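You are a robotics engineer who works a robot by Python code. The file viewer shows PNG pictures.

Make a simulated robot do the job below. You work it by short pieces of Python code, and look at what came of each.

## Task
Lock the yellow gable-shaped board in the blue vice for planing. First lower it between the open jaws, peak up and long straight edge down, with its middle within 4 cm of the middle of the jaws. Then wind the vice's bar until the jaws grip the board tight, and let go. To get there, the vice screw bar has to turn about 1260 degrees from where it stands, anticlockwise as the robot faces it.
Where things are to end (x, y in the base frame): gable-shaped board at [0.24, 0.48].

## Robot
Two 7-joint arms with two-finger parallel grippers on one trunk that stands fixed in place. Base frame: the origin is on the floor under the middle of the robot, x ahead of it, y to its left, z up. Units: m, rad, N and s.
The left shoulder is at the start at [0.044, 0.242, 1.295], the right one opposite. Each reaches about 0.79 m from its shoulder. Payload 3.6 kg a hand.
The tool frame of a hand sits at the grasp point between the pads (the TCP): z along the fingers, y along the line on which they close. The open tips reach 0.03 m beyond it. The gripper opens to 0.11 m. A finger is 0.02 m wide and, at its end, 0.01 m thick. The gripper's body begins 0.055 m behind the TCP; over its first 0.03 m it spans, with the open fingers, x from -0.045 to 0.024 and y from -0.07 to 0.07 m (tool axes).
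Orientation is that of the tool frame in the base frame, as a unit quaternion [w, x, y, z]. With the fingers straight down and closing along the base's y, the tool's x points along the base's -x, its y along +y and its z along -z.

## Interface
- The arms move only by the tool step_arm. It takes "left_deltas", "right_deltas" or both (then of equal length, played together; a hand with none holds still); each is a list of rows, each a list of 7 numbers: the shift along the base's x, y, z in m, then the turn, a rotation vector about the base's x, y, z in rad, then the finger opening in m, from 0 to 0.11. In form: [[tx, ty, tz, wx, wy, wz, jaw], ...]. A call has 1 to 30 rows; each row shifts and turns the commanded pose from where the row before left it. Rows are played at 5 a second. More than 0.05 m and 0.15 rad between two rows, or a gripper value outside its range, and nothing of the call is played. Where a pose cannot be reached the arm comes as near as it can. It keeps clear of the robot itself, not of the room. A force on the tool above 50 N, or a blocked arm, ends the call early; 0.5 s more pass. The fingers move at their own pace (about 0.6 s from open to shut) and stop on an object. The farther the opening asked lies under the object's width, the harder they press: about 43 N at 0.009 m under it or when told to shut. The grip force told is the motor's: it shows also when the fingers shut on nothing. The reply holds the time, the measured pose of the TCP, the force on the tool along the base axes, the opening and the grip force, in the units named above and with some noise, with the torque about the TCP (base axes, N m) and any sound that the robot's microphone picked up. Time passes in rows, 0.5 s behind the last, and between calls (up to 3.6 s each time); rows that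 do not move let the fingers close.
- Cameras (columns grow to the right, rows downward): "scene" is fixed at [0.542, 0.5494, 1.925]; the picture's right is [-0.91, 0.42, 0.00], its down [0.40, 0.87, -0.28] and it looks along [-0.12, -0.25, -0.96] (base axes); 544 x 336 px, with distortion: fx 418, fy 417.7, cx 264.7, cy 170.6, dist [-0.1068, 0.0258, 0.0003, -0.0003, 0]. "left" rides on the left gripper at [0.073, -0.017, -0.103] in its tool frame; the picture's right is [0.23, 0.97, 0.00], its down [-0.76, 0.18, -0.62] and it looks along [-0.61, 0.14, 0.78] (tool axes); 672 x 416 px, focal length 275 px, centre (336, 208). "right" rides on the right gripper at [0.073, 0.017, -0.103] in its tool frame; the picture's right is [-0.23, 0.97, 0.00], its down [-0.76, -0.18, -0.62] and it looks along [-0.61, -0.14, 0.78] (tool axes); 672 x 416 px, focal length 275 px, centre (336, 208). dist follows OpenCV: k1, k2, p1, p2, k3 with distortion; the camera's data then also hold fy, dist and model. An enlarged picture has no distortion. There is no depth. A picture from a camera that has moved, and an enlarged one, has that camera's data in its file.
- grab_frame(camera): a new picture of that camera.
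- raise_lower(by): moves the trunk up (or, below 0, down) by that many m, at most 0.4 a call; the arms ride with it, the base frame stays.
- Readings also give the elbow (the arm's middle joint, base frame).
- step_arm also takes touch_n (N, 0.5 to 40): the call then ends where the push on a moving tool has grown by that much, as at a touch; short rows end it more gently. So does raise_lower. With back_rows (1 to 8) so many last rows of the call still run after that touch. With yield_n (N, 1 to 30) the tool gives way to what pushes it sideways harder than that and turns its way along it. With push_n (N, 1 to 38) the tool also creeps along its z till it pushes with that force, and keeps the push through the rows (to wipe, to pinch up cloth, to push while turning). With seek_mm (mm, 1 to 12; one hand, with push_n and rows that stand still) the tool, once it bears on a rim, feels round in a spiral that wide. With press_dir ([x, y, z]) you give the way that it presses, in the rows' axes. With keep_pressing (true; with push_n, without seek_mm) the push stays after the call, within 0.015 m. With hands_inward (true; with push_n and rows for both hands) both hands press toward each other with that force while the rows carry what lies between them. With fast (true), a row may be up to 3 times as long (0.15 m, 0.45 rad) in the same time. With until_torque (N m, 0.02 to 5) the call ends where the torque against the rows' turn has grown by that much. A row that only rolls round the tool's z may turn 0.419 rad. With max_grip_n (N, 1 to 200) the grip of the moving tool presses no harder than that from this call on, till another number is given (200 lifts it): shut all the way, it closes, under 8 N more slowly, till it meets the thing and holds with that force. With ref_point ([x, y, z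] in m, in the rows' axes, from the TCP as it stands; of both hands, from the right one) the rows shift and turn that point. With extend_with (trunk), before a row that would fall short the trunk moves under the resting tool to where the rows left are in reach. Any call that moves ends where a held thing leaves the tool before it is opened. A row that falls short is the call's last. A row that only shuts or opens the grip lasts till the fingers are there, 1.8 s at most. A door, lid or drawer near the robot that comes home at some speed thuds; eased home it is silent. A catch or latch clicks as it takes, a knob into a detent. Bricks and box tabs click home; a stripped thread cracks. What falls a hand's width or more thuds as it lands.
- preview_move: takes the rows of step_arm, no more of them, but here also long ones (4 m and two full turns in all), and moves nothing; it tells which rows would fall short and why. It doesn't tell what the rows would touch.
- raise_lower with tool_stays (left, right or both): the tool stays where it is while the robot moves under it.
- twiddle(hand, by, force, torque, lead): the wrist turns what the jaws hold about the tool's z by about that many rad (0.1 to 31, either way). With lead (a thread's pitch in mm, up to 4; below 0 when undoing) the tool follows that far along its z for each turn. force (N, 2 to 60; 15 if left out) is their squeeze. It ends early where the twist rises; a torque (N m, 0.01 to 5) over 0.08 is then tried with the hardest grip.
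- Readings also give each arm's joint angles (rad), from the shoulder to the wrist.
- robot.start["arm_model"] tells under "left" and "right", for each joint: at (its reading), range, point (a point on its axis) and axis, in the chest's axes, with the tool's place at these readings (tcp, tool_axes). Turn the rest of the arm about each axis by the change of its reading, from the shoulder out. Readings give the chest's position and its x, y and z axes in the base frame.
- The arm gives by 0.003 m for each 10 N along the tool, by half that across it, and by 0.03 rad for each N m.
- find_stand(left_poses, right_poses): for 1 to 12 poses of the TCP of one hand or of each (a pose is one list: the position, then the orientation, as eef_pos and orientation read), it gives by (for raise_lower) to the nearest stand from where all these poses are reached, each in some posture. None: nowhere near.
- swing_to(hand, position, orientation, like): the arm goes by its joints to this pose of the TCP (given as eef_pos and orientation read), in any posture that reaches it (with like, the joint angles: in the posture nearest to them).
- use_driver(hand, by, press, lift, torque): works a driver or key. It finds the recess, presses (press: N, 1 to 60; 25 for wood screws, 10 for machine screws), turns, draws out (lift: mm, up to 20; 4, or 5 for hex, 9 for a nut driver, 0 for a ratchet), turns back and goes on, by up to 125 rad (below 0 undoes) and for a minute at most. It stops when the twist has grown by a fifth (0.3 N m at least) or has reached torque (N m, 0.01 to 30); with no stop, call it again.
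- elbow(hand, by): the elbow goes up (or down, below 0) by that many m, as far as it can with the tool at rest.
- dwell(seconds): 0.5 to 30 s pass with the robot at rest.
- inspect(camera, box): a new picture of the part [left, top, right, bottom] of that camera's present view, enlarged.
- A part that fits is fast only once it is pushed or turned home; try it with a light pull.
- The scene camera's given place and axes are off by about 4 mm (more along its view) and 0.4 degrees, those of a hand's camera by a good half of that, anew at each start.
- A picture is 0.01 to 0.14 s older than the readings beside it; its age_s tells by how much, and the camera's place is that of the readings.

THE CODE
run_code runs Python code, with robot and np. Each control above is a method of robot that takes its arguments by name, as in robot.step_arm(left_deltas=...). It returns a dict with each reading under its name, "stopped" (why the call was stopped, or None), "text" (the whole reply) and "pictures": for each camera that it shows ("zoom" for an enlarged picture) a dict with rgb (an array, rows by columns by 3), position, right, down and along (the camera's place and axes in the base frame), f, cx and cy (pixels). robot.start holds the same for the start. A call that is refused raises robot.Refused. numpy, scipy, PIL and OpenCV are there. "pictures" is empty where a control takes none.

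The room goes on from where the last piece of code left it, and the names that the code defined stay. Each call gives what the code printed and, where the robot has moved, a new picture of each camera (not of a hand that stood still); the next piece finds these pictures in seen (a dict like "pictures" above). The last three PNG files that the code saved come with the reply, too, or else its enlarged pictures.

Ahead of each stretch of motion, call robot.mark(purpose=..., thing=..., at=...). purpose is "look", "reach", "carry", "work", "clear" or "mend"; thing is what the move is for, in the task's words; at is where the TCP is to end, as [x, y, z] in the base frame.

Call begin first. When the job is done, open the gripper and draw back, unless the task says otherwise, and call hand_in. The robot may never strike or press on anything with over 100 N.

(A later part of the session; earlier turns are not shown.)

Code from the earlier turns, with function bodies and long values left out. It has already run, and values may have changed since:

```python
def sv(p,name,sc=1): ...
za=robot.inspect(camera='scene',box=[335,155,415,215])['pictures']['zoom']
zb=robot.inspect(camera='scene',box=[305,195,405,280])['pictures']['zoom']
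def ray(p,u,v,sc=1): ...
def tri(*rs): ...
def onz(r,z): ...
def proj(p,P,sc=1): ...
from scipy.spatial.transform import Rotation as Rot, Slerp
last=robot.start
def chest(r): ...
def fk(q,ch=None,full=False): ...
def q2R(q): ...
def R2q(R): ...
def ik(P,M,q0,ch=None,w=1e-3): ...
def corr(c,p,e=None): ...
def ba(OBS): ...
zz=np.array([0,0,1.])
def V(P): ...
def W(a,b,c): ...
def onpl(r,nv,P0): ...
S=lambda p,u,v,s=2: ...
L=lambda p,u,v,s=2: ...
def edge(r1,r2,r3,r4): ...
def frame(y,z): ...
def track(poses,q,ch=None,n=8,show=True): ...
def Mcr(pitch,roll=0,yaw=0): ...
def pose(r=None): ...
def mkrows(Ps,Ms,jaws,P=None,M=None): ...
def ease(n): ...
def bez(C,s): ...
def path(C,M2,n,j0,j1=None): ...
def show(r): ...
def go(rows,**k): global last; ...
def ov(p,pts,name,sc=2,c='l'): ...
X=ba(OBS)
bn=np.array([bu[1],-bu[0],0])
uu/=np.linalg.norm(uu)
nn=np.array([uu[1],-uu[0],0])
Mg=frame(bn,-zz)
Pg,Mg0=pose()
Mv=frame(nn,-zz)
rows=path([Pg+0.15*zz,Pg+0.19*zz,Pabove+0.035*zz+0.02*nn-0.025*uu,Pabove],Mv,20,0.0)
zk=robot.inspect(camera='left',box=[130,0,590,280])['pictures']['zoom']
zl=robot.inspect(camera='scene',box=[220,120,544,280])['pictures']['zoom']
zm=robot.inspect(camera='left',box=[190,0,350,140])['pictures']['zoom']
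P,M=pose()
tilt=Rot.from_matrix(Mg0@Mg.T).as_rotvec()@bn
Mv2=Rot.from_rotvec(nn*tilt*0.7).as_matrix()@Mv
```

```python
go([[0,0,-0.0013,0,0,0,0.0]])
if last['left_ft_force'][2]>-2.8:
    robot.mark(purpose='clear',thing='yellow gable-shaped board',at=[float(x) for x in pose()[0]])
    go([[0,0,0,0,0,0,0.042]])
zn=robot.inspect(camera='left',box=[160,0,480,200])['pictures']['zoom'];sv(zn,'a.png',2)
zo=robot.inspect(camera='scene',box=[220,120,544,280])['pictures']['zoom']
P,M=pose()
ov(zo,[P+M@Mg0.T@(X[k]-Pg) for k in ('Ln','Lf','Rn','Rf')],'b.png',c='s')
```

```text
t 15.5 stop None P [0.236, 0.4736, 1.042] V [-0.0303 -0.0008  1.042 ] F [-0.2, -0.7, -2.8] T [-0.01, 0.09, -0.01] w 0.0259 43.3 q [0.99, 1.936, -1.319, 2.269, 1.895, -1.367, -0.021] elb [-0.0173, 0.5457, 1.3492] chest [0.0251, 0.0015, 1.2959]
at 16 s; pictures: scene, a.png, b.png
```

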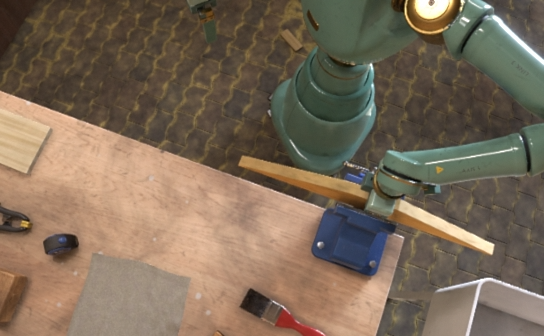

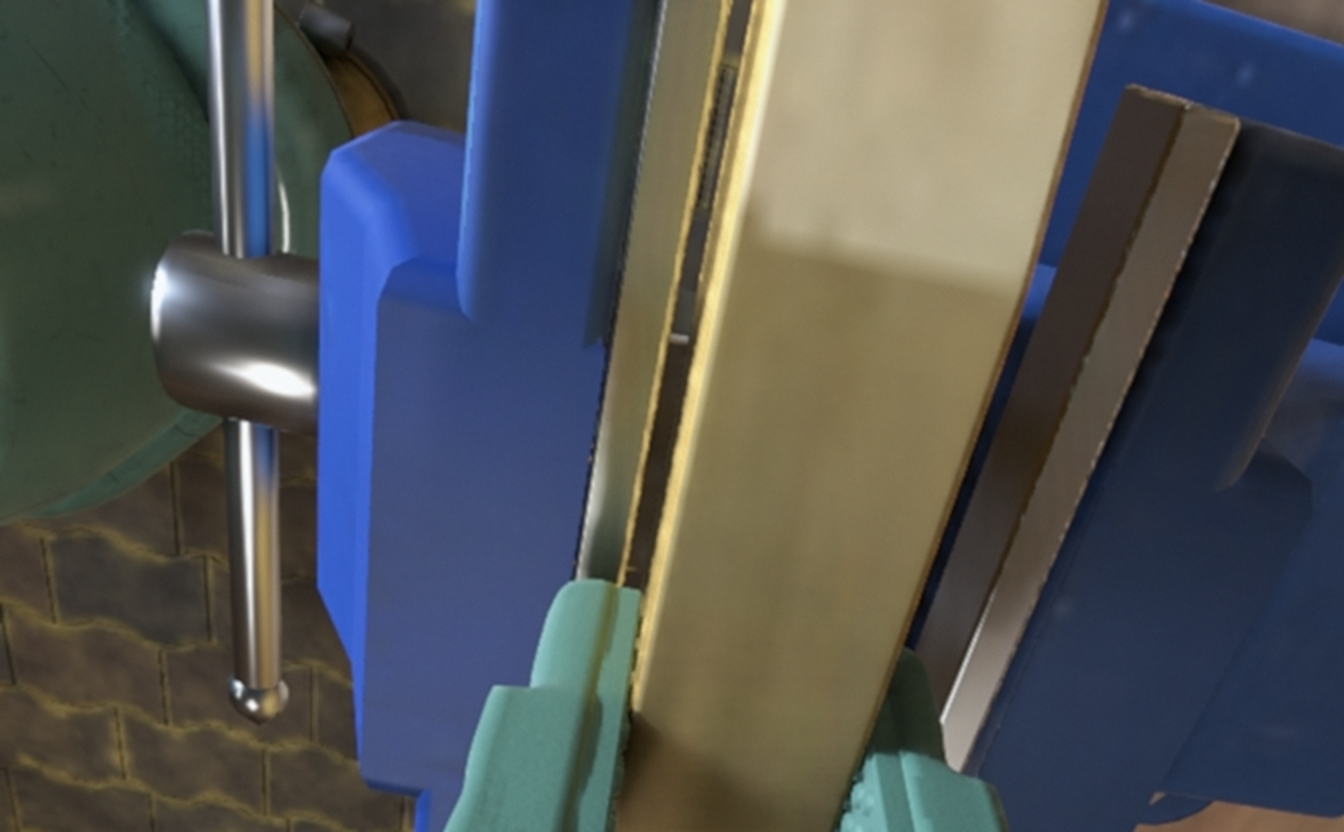

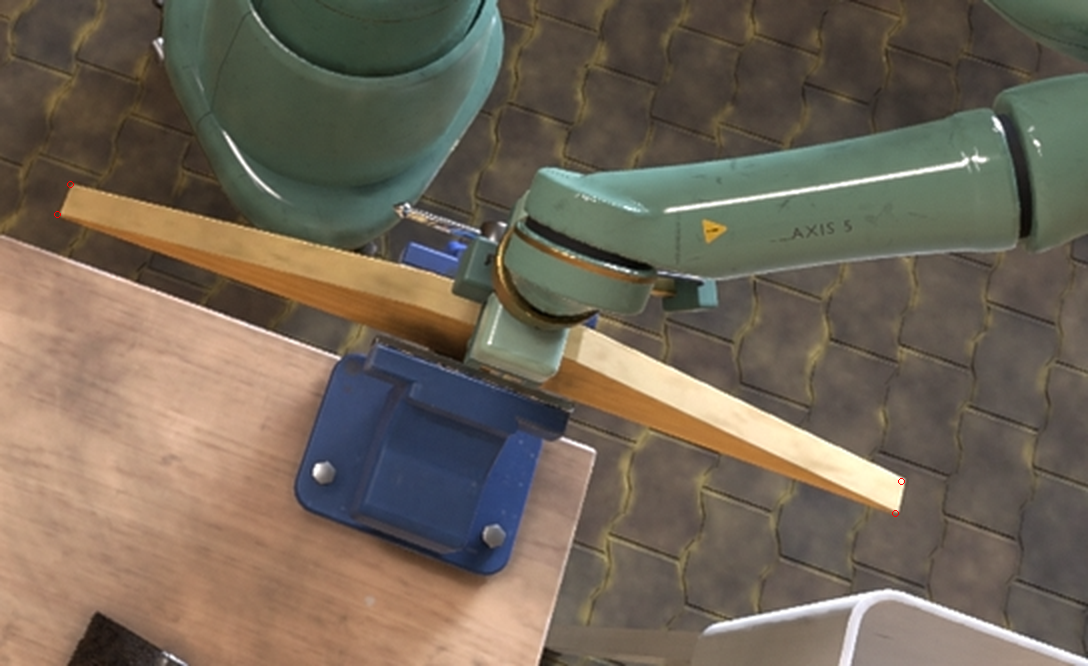

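```python
robot.mark(purpose='clear',thing='yellow gable-shaped board',at=[float(x) for x in pose()[0]+0.16*zz])
Pv,Mv0=pose()
go([[0,0,0,0,0,0,0.046]])
zp=robot.inspect(camera='left',box=[160,0,480,200])['pictures']['zoom'];sv(zp,'a.png',2)
zo=robot.inspect(camera='scene',box=[220,120,544,280])['pictures']['zoom']
ends=[Pv+Mv0@Mg0.T@(X[k]-Pg) for k in ('Ln','Lf','Rn','Rf')]
ov(zo,ends,'b.png',c='s')
b=tri(L(zn,259,697),L(zm,517,738),S(za,208,94));print('ball',V(b[0]),b[1])
for z in (0.918,0.922,0.926):
    print(z,[V(onz(L(zn,u,v),z)) for u,v in [(259,697),(252,423),(246,245),(239,2),(151,315)]])
```

```text
t 16.1 stop None P [0.2354, 0.4736, 1.041] V [-0.0307 -0.0004  1.041 ] F [-0.5, 0.6, 0.9] T [0.0, -0.04, 0.03] w 0.0458 0.0 q [0.988, 1.934, -1.323, 2.274, 1.88, -1.363, -0.012] elb [-0.0193, 0.543, 1.3507] chest [0.0255, 0.0018, 1.2959]
ball [-0.1216 -0.0757  0.9264] [0.0005, 0.0012, 0.0007]
0.918 [array([-0.124 , -0.0808,  0.918 ]), array([-0.1237, -0.0183,  0.918 ]), array([-0.1238,  0.0133,  0.918 ]), array([-0.1238,  0.0486,  0.918 ]), array([-0.1412, -0.0025,  0.918 ])]
0.922 [array([-0.1227, -0.0782,  0.922 ]), array([-0.1224, -0.0167,  0.922 ]), array([-0.1225,  0.0143,  0.922 ]), array([-0.1224,  0.0491,  0.922 ]), array([-0.1396, -0.0012,  0.922 ])]
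0.926 [array([-0.1213, -0.0755,  0.926 ]), array([-0.1211, -0.0152,  0.926 ]), array([-0.1212,  0.0154,  0.926 ]), array([-0.1211,  0.0495,  0.926 ]), array([-0.1379,  0.0001,  0.926 ])]
at 16 s; pictures: scene, left, a.png, b.png
```

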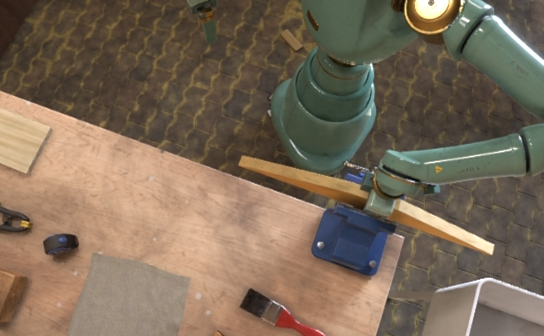

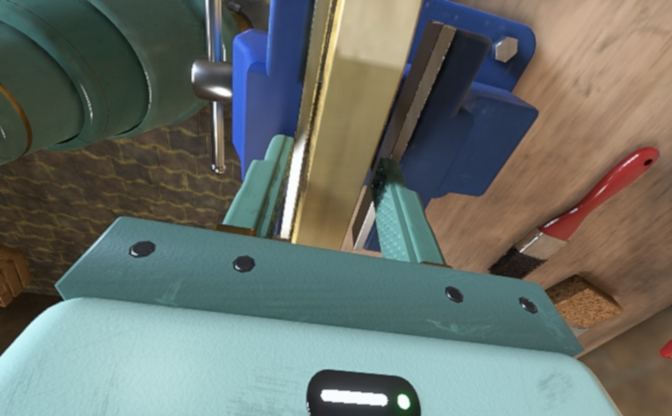

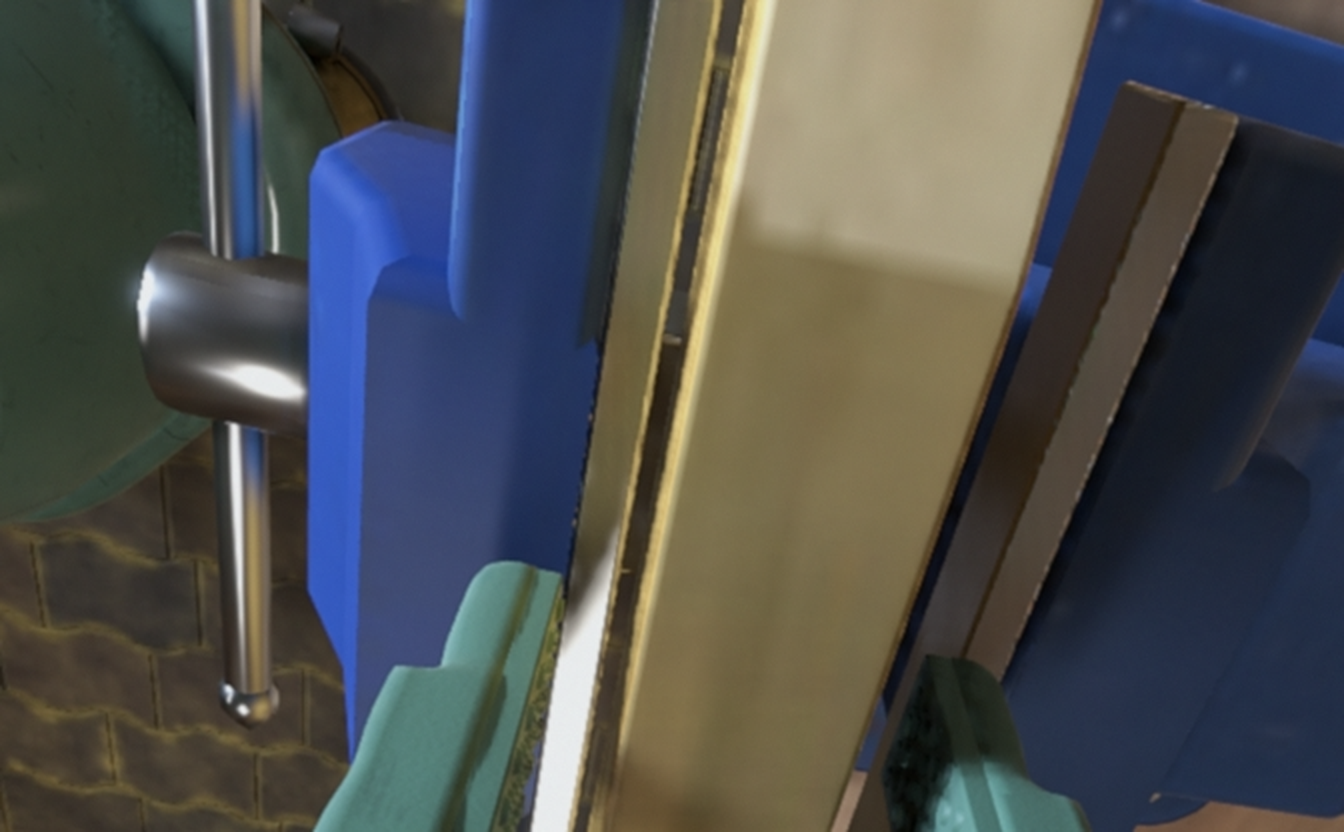

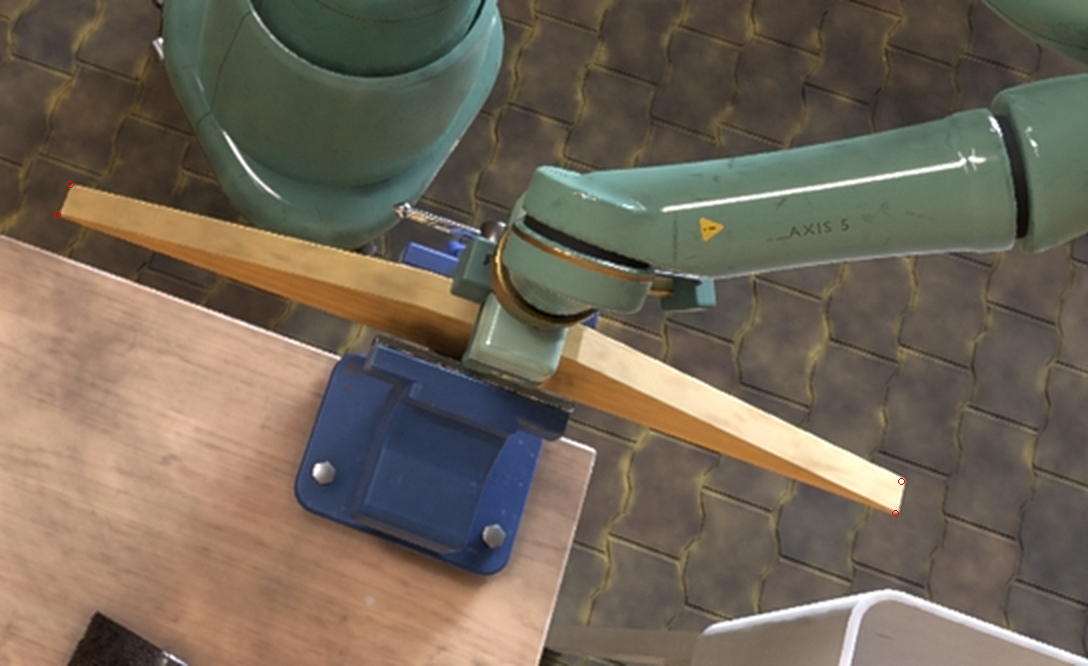

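```python
b=tri(L(zn,321,172),L(zm,624,130),S(za,728,338));print('jaw rear',V(b[0]),b[1])
robot.mark(purpose='clear',thing='yellow gable-shaped board',at=[float(x) for x in pose()[0]+0.06*zz])
last=robot.raise_lower(by=0.06);show(last)
HZ=0.925;A0=-0.1215;LEAD=0.0065;RAD=0.052;PITCH=25;INS=0.013
def crank(th,rad=None,pitch=None):
    # th: angle of the finger in the bar's plane (deg, anticlockwise as the robot faces it, 180 = left)
    rad=rad or RAD;M=Mcr(PITCH if pitch is None else pitch);z=M[:,2];t=np.radians(th)
    a=A0+LEAD*max(0,th-163)/360
    C=W(a,-rad*np.cos(t),HZ+rad*np.sin(t))
    return C+z*(INS/(z@nn)-0.03)
robot.mark(purpose='reach',thing="vice's bar",at=[float(x) for x in crank(140)])
last=robot.raise_lower(by=0.12,tool_stays='left');show(last)
def approach(pitch):
    P,M=pose();return path([W(-0.12,0.01,1.09),crank(140,pitch=pitch)+0.05*zz-0.025*nn-0.015*uu,crank(140,pitch=pitch)],Mcr(pitch),16,0.046,0.0)
for pitch in (15,25,35):
    rows=approach(pitch);ths=np.arange(170,561,30)
    rows2=mkrows([crank(t,pitch=pitch) for t in ths],[Mcr(pitch)]*len(ths),0.0,crank(140,pitch=pitch),Mcr(pitch))
    print(pitch,robot.preview_move(left_deltas=rows+rows2)['text'])
```

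```text
jaw rear [-0.0935  0.0391  0.9785] [0.0007, 0.0049, 0.0051]
t 17.4 stop None P [0.2354, 0.473, 1.0994] V [-0.0311 -0.0008  1.0994] F [0.6, 1.0, 1.3] T [0.05, 0.04, -0.03] w 0.0458 0.0 q [0.319, 2.033, -0.869, 2.251, 1.88, -1.028, -0.105] elb [0.0199, 0.5299, 1.4742] chest [0.0153, 0.001, 1.3539]
t 19.7 stop None P [0.2356, 0.4735, 1.0997] V [-0.0306 -0.0006  1.0997] F [0.0, 0.0, 0.6] T [-0.02, -0.01, -0.01] w 0.0458 0.1 q [0.175, 1.67, -0.93, 2.042, 1.529, -1.004, 0.017] elb [0.0405, 0.5557, 1.4857] chest [0.0029, -0.0, 1.4754]
15 every row is in reach
25 every row is in reach
35 every row is in reach
at 20 s; pictures: scene, right, left
```

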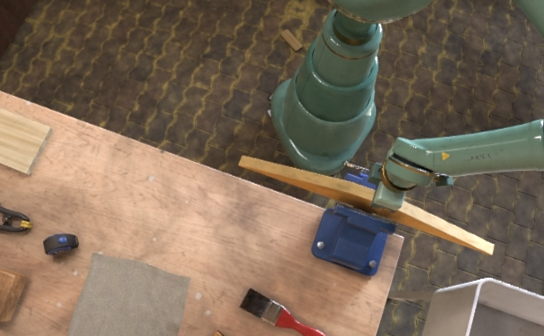

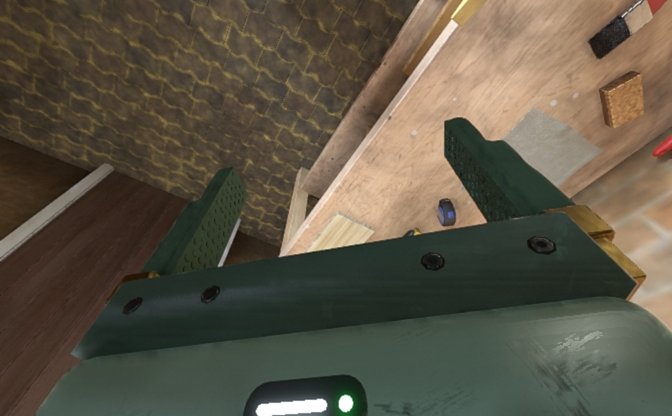

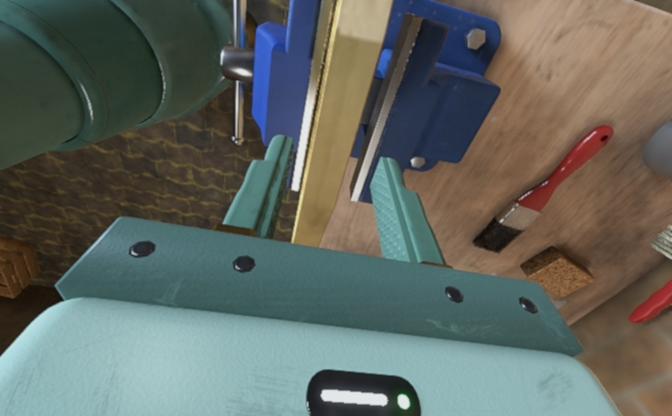

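```python
PITCH=18
pre=crank(135)-0.028*nn+0.005*zz
rows=path([W(-0.13,0.01,1.10),pre+0.05*zz-0.012*nn-0.01*uu,pre],Mcr(PITCH),16,0.046,0.0)
P,M=pose()
for r_ in rows:
    P=P+r_[:3];M=Rot.from_rotvec(r_[3:6]).as_matrix()@M
    print(V(P+M@[0,r_[6]/2+0.01,0.03]),V(P+M@[0,0.07,-0.055]),round(np.linalg.norm(r_[3:6]),3))
ths=np.arange(170,561,30)
t=robot.preview_move(left_deltas=rows+mkrows([crank(t) for t in ths],[Mcr(PITCH)]*len(ths),0.0,pre,Mcr(PITCH)))['text'];print(t)
if 'every row' in t:
    go(rows+[[0,0,0,0,0,0,0.0]]*2)
    zq=robot.inspect(camera='left',box=[160,0,560,250])['pictures']['zoom']
    ov(zq,[W(A0,b,HZ) for b in (-0.076,0,0.076)]+[pose()[0]+pose()[1]@[0.01,y,0.03] for y in (-0.01,0.01)],'a.png')
```

```text
[-0.0003 -0.      1.0701] [ 0.0358 -0.0006  1.1556] 0.012
[-0.0082  0.0009  1.071 ] [0.0255 0.0003 1.1578] 0.036
[-0.0205  0.0024  1.0717] [0.0091 0.0019 1.1603] 0.058
[-0.0362  0.0046  1.0711] [-0.0122  0.0041  1.1621] 0.078
[-0.0539  0.0074  1.0683] [-0.037   0.0069  1.1617] 0.095
[-0.0721  0.0107  1.0627] [-0.0636  0.0103  1.1581] 0.109
[-0.0894  0.0145  1.0542] [-0.0902  0.0141  1.1509] 0.118
[-0.1046  0.0184  1.043 ] [-0.1154  0.018   1.1403] 0.122
[-0.1167  0.0223  1.0302] [-0.1377  0.022   1.1269] 0.122
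[-0.1255  0.026   1.0167] [-0.1563  0.0258  1.112 ] 0.118
[-0.131   0.0293  1.0039] [-0.1708  0.0291  1.0969] 0.109
[-0.1338  0.032   0.9927] [-0.1814  0.0319  1.083 ] 0.095
[-0.1346  0.0341  0.9837] [-0.1885  0.0341  1.0713] 0.078
[-0.1342  0.0356  0.9772] [-0.1928  0.0356  1.0626] 0.058
[-0.1337  0.0365  0.9733] [-0.195   0.0365  1.0572] 0.036
[-0.1334  0.0368  0.9721] [-0.1957  0.0368  1.0554] 0.012
every row is in reach
t 23.7 stop None P [0.1131, 0.4044, 0.9723] V [-0.1661  0.0373  0.9723] F [-0.4, 0.1, 0.0] T [0.02, 0.03, -0.01] w 0.0 33.9 q [-0.253, 0.857, -1.325, 1.665, -0.148, -2.236, 1.78] elb [-0.0235, 0.4557, 1.2567] chest [0.0028, -0.0, 1.4749]
at 24 s; pictures: scene, left, a.png
```

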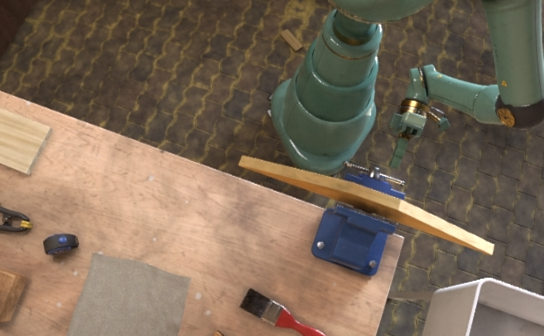

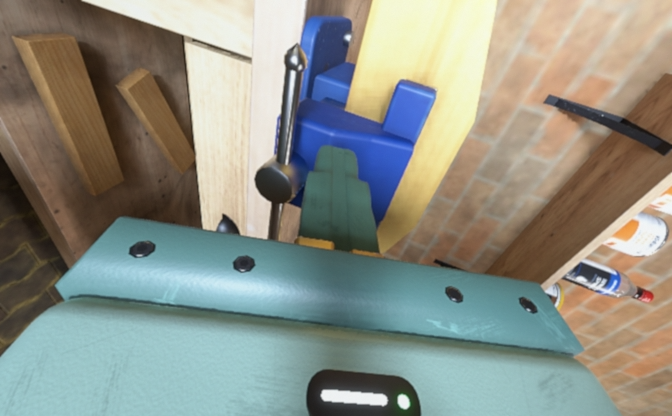

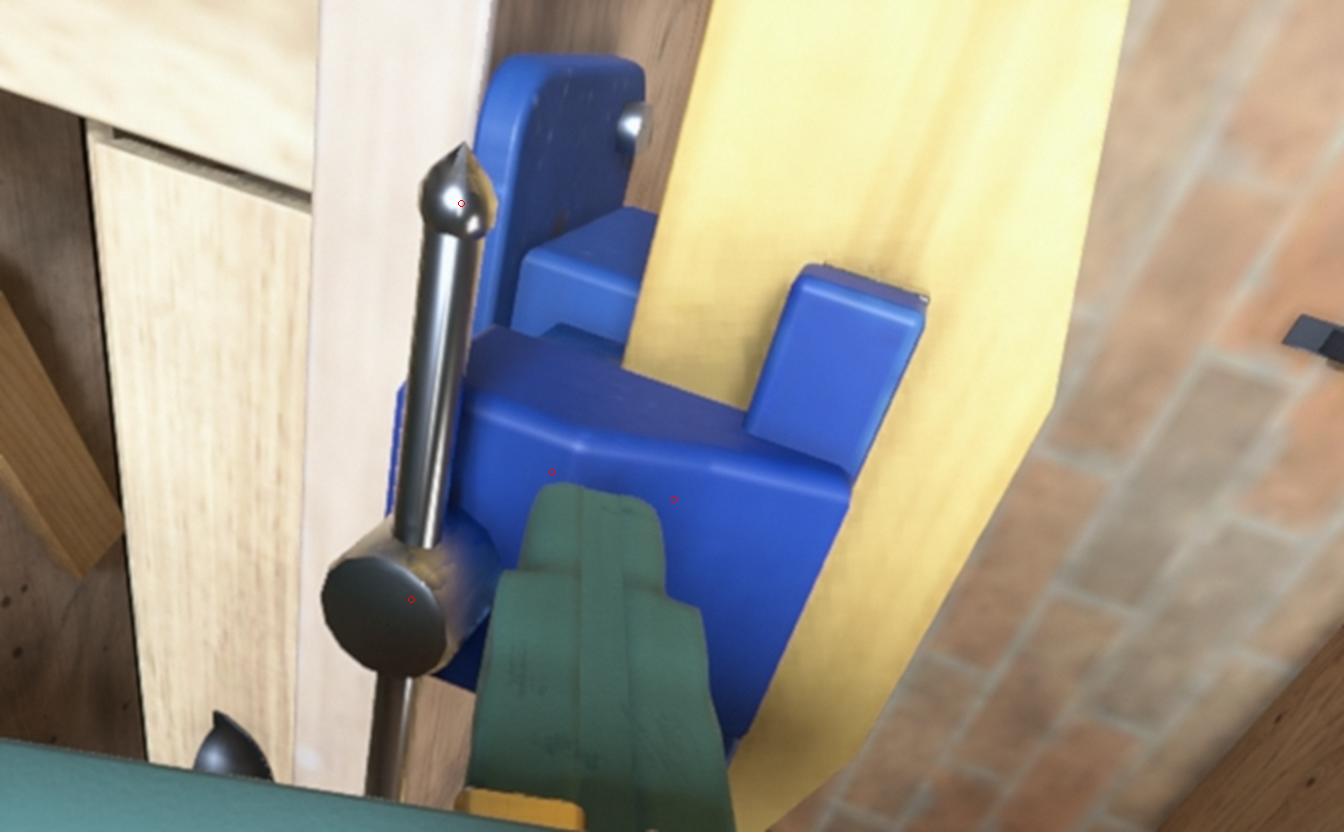

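```python
b=tri(L(zn,326,165),L(zq,578,448));print('jaw rear',V(b[0]),b[1])
b=tri(L(zn,382,285),L(zq,848,495));print('jaw rear top',V(b[0]),b[1])
b=tri(S(za,851,315),L(zq,457,201));print('ball L',V(b[0]),b[1])
for a in (-0.132,-0.134,-0.136): print(V(onpl(L(zq,384,616),nn,W(a,0,0))))
print('rear low',V(onpl(L(zq,462,400),uu,W(0,0.041,0))),V(onpl(L(zq,400,392),uu,W(0,0.041,0))))
print('bench edge',V(onz(L(zq,490,30),0.879)))
zr=robot.inspect(camera='scene',box=[335,125,445,215])['pictures']['zoom'];sv(zr,'a.png',2)
```

```text
jaw rear [-0.1018  0.0349  0.9477] [0.0003, 0.0003]
jaw rear top [-0.0803  0.0352  1.002 ] [0.0009, 0.0009]
ball L [-0.1222  0.0767  0.9246] [0.0004, 0.0004]
[-0.132   0.0016  0.9241]
[-0.134   0.0031  0.925 ]
[-0.136   0.0047  0.9259]
rear low [-0.112   0.041   0.9261] [-0.1179  0.041   0.9162]
bench edge [-0.0067  0.0901  0.879 ]
at 24 s; pictures: a.png
```

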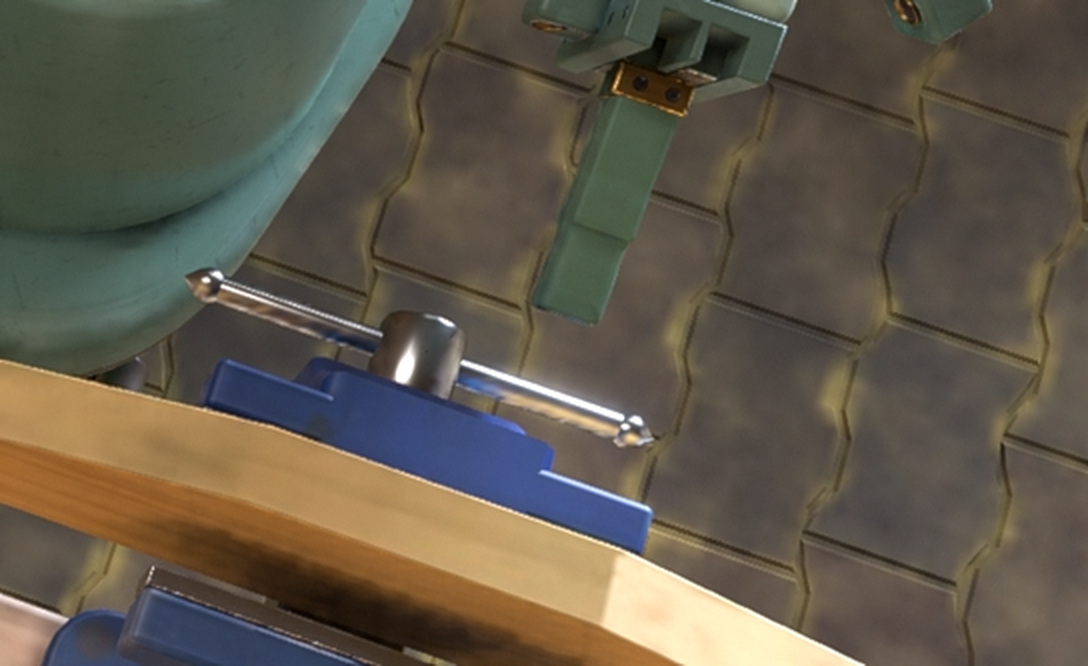

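```python
INS=0.011;RAD=0.053
robot.mark(purpose='reach',thing="vice's bar",at=[float(x) for x in crank(155)])
Mc=Mcr(PITCH)
go(path([crank(138),crank(155)],Mc,5,0.0))
robot.mark(purpose='work',thing="vice's bar",at=[float(x) for x in crank(163+1260)])
def wind(ths,**k):
    global TH
    r=go(mkrows([crank(t) for t in ths],[Mc]*len(ths),0.0),**k);TH=ths[-1];state();return r
def state():
    global TH
    P,M=pose();z=M[:,2];a=A0+LEAD*max(0,TH-163)/360
    C=V(onpl((P,z),nn,W(a,0,0)));t=np.degrees(np.arctan2(C[2]-HZ,-C[1]));t+=360*round((TH-t)/360);TH=t
    F=np.array(last['left_ft_force']);tr=np.radians(t);er=-uu*np.cos(tr)+zz*np.sin(tr);et=uu*np.sin(tr)+zz*np.cos(tr)
    print('  th %.1f r %.4f tip a %.4f  Ftan %.1f Frad %.1f Fax %.1f'%(t,np.hypot(C[2]-HZ,C[1]),V(P+0.03*z)[0],F@et,F@er,F@nn),[l for l in last['text'].split('\n') if 'sound' in l or 'hear' in l])
if np.linalg.norm(last['left_ft_force'])<4:
    wind(np.arange(160,186,5),touch_n=20)
zr=robot.inspect(camera='scene',box=[335,125,445,215])['pictures']['zoom'];sv(zr,'a.png',2)
```

```text
t 25.0 stop None P [0.1251, 0.4314, 0.9545] V [-0.1385  0.0479  0.9545] F [0.6, -1.1, -0.2] T [-0.02, 0.02, 0.02] w 0.0 33.3 q [-0.202, 0.862, -1.342, 1.557, -0.168, -2.119, 1.784] elb [-0.017, 0.4595, 1.2542] chest [0.0029, -0.0001, 1.4749]
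t 26.7 stop None P [0.1226, 0.4348, 0.9246] V [-0.1378  0.0521  0.9246] F [1.4, 0.9, 2.5] T [0.03, -0.09, -0.02] w 0.0 33.5 q [-0.178, 0.791, -1.363, 1.401, -0.208, -2.04, 1.813] elb [-0.0165, 0.442, 1.2397] chest [0.0031, -0.0001, 1.4749]
  th 186.4 r 0.0524 tip a -0.1093  Ftan -2.4 Frad -0.6 Fax 1.6 []
at 27 s; pictures: scene, left, a.png
```

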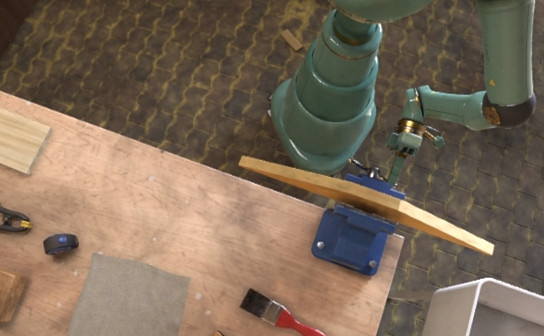

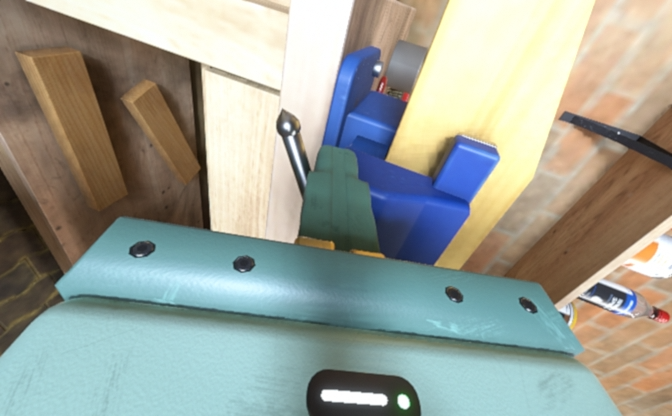

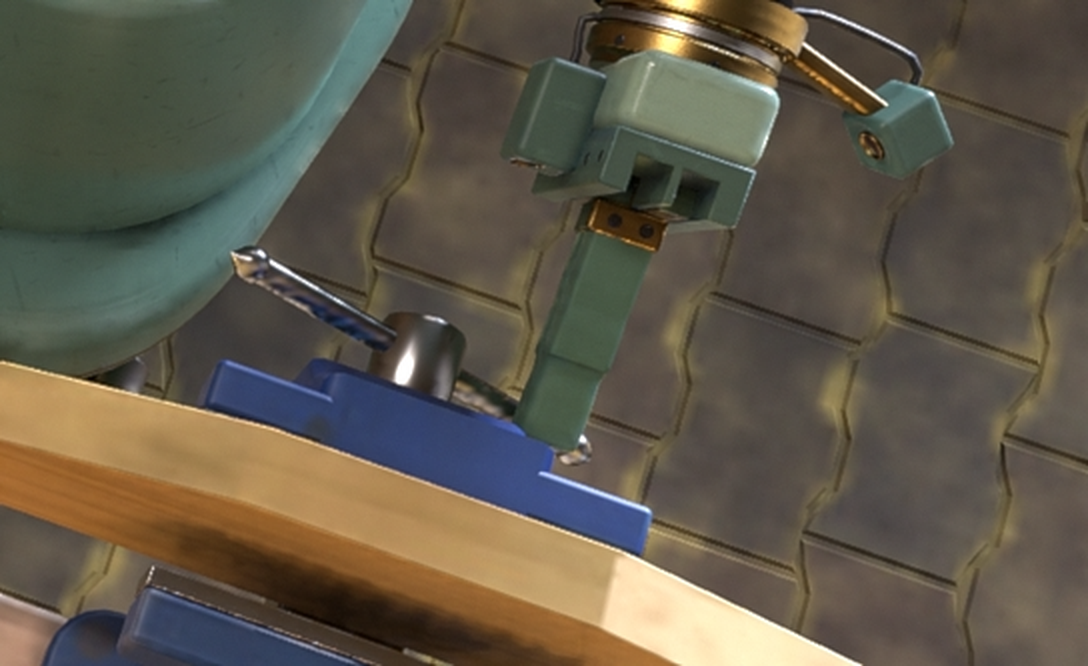

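```python
wind(np.linspace(TH,522,23)[1:])
zr=robot.inspect(camera='scene',box=[335,145,435,225])['pictures']['zoom']
ov(zr,[W(A0+LEAD,b,HZ) for b in (-0.076,0,0.076)],'a.png',c='s')
zq=robot.inspect(camera='left',box=[160,0,560,250])['pictures']['zoom']
ov(zq,[W(A0+LEAD,b,HZ) for b in (-0.076,0,0.076)],'b.png')
```

```text
t 31.6 stop None P [0.1267, 0.4374, 0.9483] V [-0.1331  0.051   0.9483] F [1.7, -0.9, 0.6] T [-0.01, -0.03, -0.06] w 0.0 33.3 q [-0.194, 0.866, -1.349, 1.534, -0.18, -2.087, 1.792] elb [-0.0169, 0.462, 1.2538] chest [0.0023, -0.0005, 1.4747]
  th 521.1 r 0.0539 tip a -0.1046  Ftan -1.2 Frad -1.5 Fax 0.6 []
at 32 s; pictures: scene, left, a.png, b.png
```

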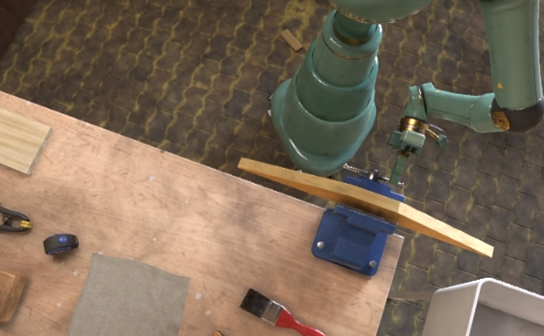

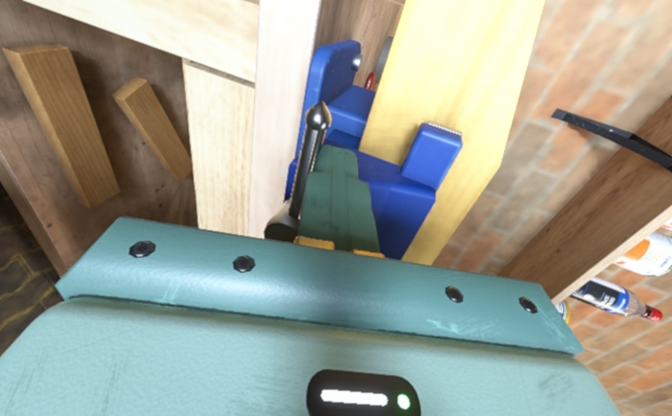

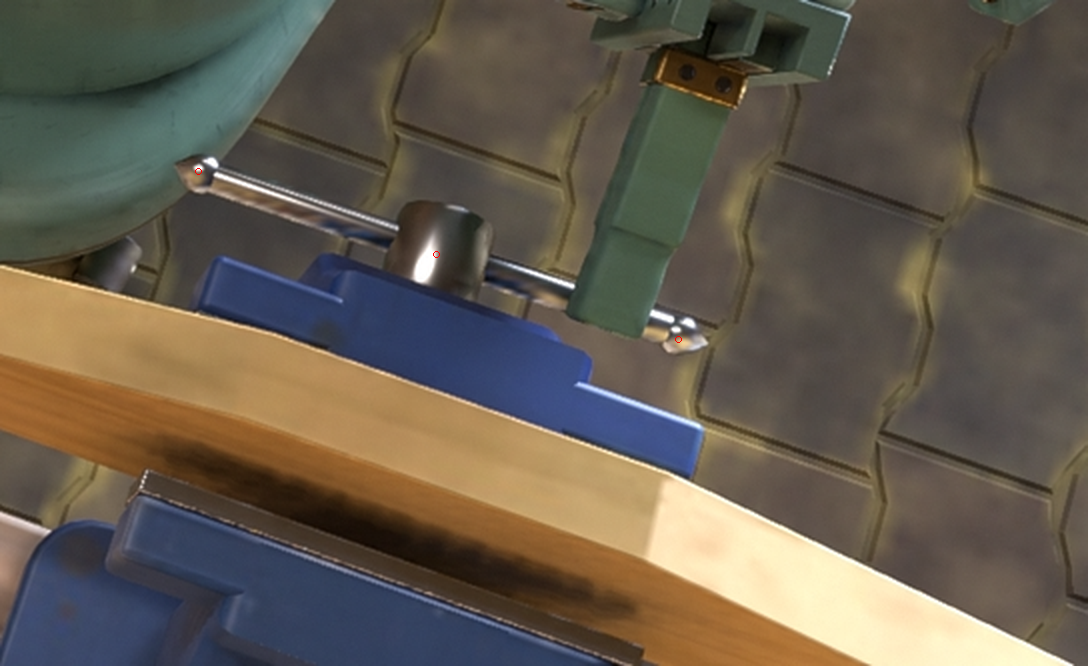

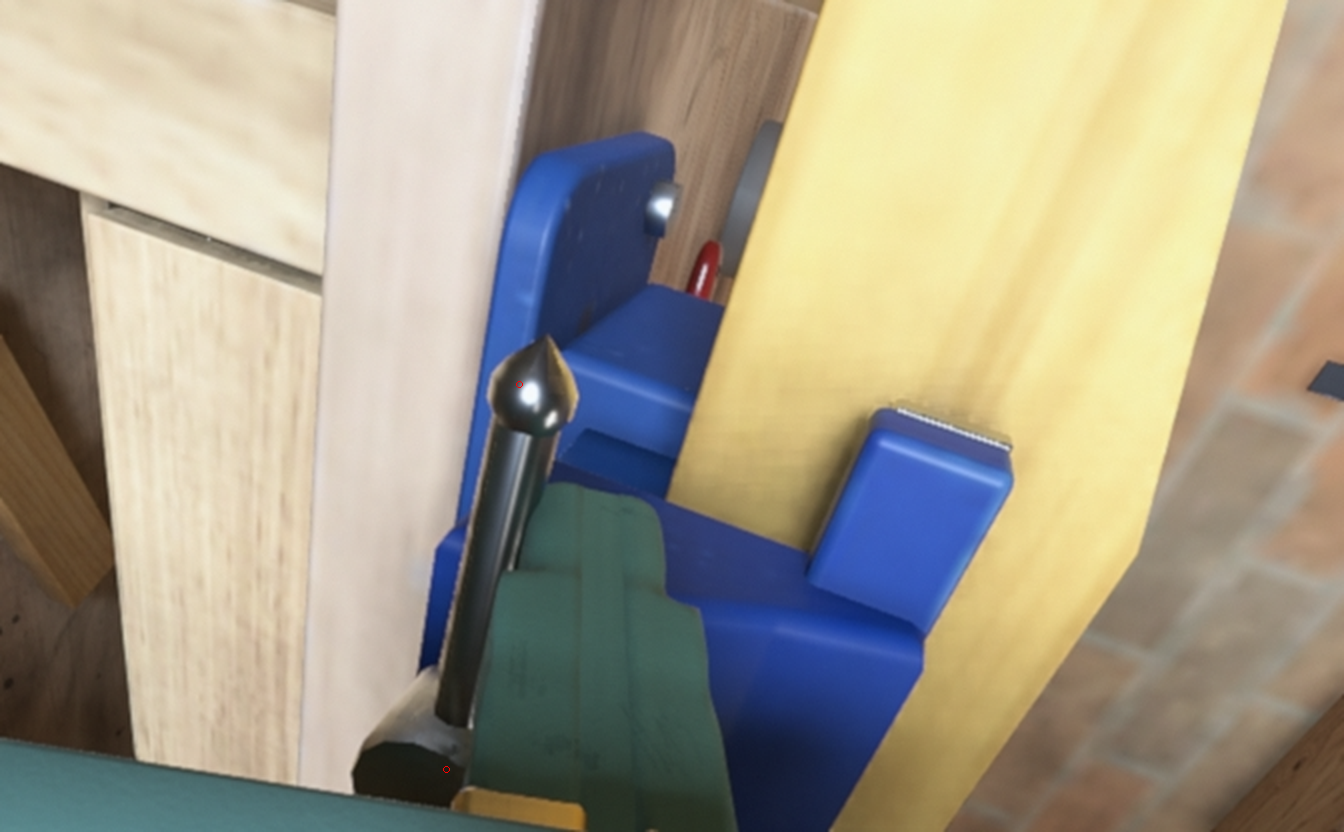

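```python
b=tri(S(zr,682,335),L(zq,533,393));print('ball L',V(b[0]),b[1])
LEAD=float(np.clip(V(b[0])[0]+0.1222,0.006,0.007));print(LEAD)
wind(np.linspace(TH,522+540,31)[1:])
if not last['stopped'] and np.linalg.norm(last['left_ft_force'])<8:
    wind(np.linspace(TH,522+720,13)[1:])
zr=robot.inspect(camera='scene',box=[335,145,435,225])['pictures']['zoom']
ov(zr,[W(A0+3*LEAD,b,HZ) for b in (-0.076,0,0.076)],'a.png',c='s')
zq=robot.inspect(camera='left',box=[160,0,560,250])['pictures']['zoom']
ov(zq,[W(A0+3*LEAD,b,HZ) for b in (-0.076,0,0.076)],'b.png')
```

```text
ball L [-0.1158  0.076   0.9274] [0.0002, 0.0002]
0.006383041860687985
t 38.0 stop None P [0.2061, 0.37, 0.9122] V [-0.1247 -0.0528  0.9122] F [-1.3, -0.3, -1.1] T [-0.01, 0.03, -0.01] w 0.0 33.4 q [-0.002, 0.635, -1.368, 1.347, -0.154, -2.009, 1.609] elb [0.0261, 0.4027, 1.2076] chest [0.0022, -0.0007, 1.4751]
  th 1060.0 r 0.0562 tip a -0.0963  Ftan -1.3 Frad -0.3 Fax -1.1 []
t 40.9 stop None P [0.1359, 0.4489, 0.9494] V [-0.1185  0.0526  0.9494] F [0.6, -0.2, 1.1] T [0.05, -0.03, -0.04] w 0.0 32.7 q [-0.188, 0.878, -1.323, 1.518, -0.208, -2.039, 1.761] elb [-0.0149, 0.4654, 1.2572] chest [0.0033, -0.0001, 1.4746]
  th 1239.8 r 0.0560 tip a -0.0899  Ftan -1.2 Frad -0.2 Fax 0.3 []
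at 41 s; pictures: scene, left, a.png, b.png
```

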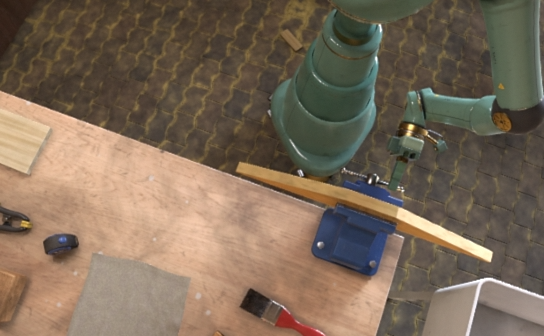

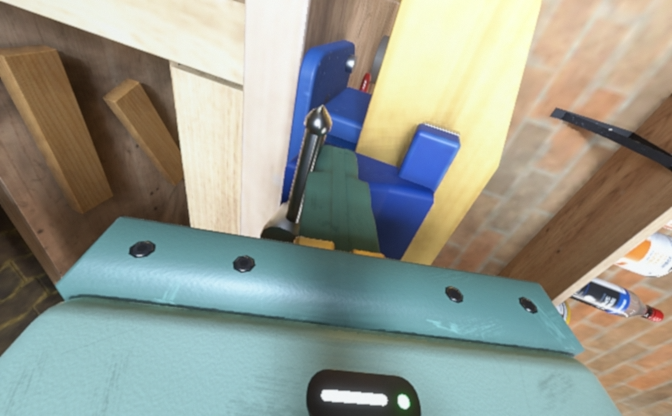

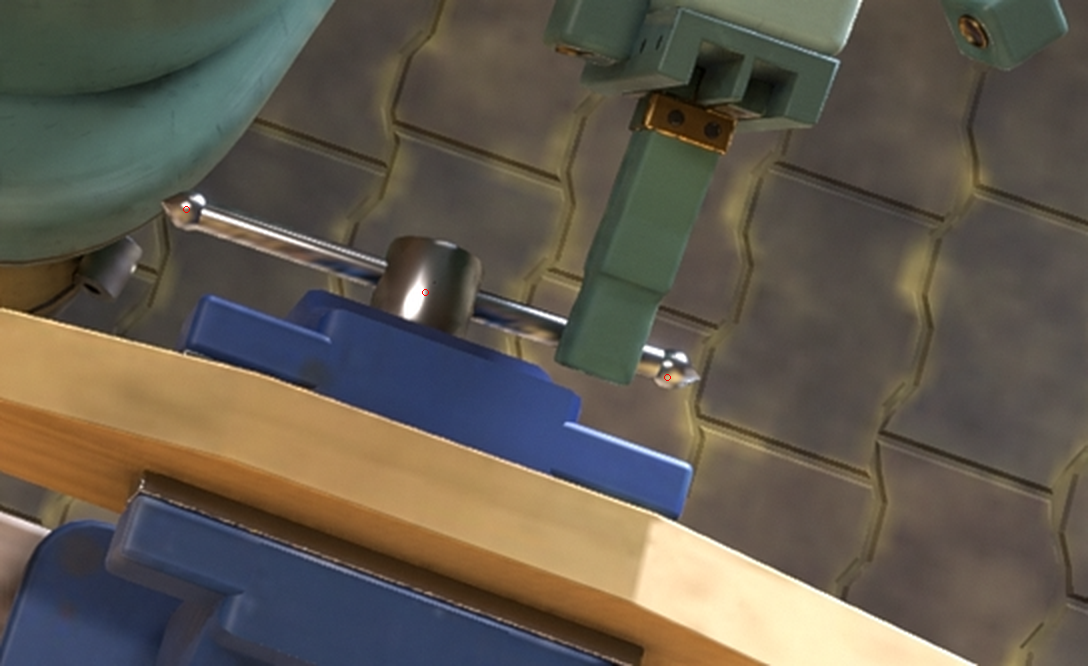

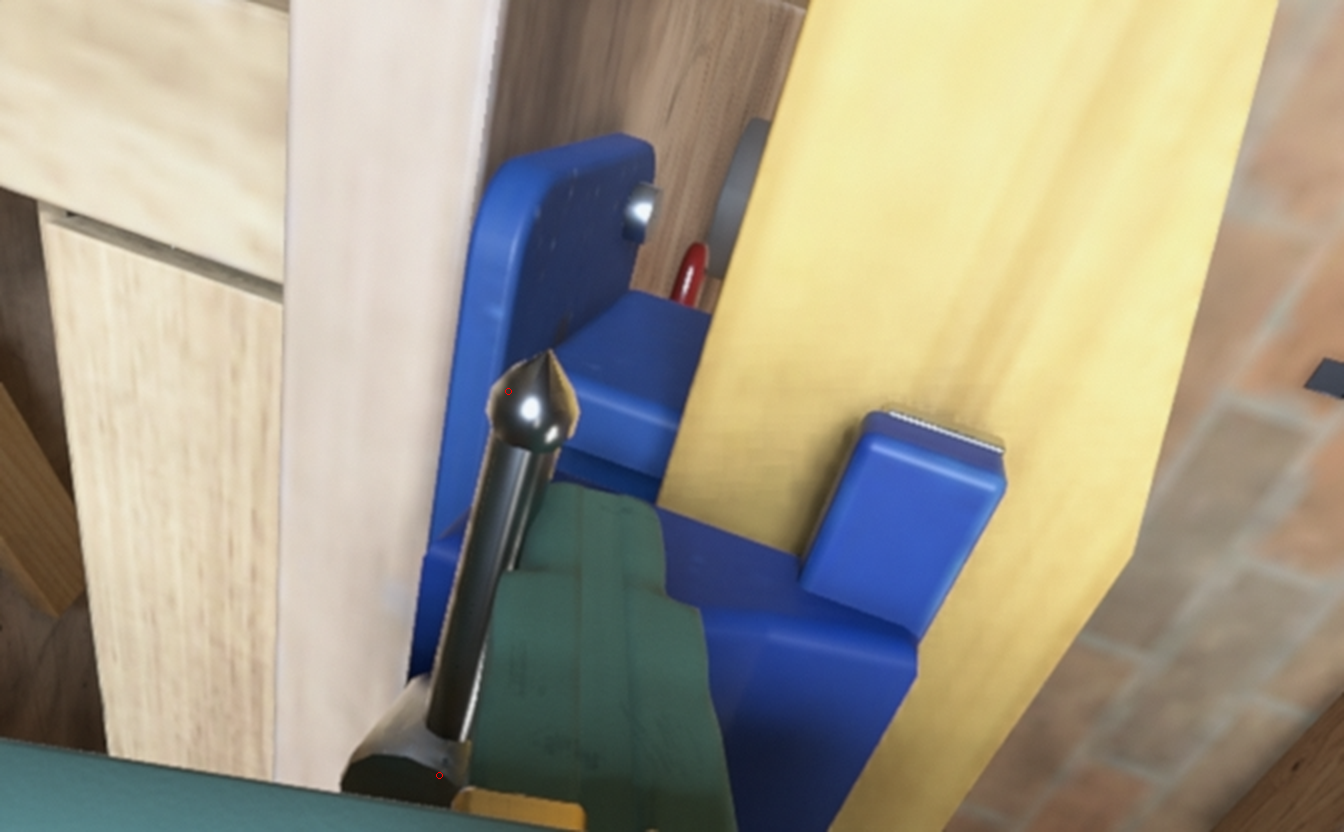

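```python
b=tri(S(zr,672,370),L(zq,532,408));print('ball L',V(b[0]),b[1])
LEAD=float((V(b[0])[0]+0.1222)/2.99);print(LEAD);LEAD=float(np.clip(LEAD,0.006,0.0066))
RAD=0.055
wind(np.linspace(TH,1332,8)[1:])
if not last['stopped'] and np.linalg.norm(last['left_ft_force'])<8:
    wind(np.linspace(TH,1470,28)[1:],touch_n=15)
zr=robot.inspect(camera='scene',box=[325,140,425,220])['pictures']['zoom']
ov(zr,[W(A0+3.5*LEAD,b,HZ) for b in (-0.076,0,0.076)],'a.png',c='s')
zq=robot.inspect(camera='left',box=[160,0,560,250])['pictures']['zoom']
ov(zq,[W(A0+3.5*LEAD,b,HZ) for b in (-0.076,0,0.076)],'b.png')
```

```text
ball L [-0.1036  0.0755  0.9292] [0.0002, 0.0002]
0.006220656306262689
t 42.7 stop None P [0.1617, 0.4215, 0.8778] V [-0.1196  0.015   0.8778] F [-1.2, 1.7, 0.9] T [0.05, -0.01, 0.04] w 0.0 33.6 q [-0.058, 0.62, -1.398, 1.108, -0.244, -1.869, 1.766] elb [0.01, 0.4013, 1.204] chest [0.0034, -0.0003, 1.475]
  th 1334.1 r 0.0553 tip a -0.0911  Ftan -2.2 Frad -0.3 Fax 0.4 []
t 48.3 stop stopped in row 26 (left hand): the force on the tool changed by as much as was asked; the commanded pose now lies on the row's line, as far along as the tool got P [0.2101, 0.3749, 0.9418] V [-0.1184 -0.0522  0.9418] F [0.3, -0.1, -0.8] T [-0.01, 0.01, 0.03] w 0.0 33.2 q [-0.033, 0.717, -1.316, 1.508, -0.154, -2.044, 1.553] elb [0.0181, 0.427, 1.226] chest [0.0035, -0.0006, 1.4749]
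  th 1451.1 r 0.0531 tip a -0.0900  Ftan -0.8 Frad 0.1 Fax 0.1 []
at 48 s; pictures: scene, left, a.png, b.png
```

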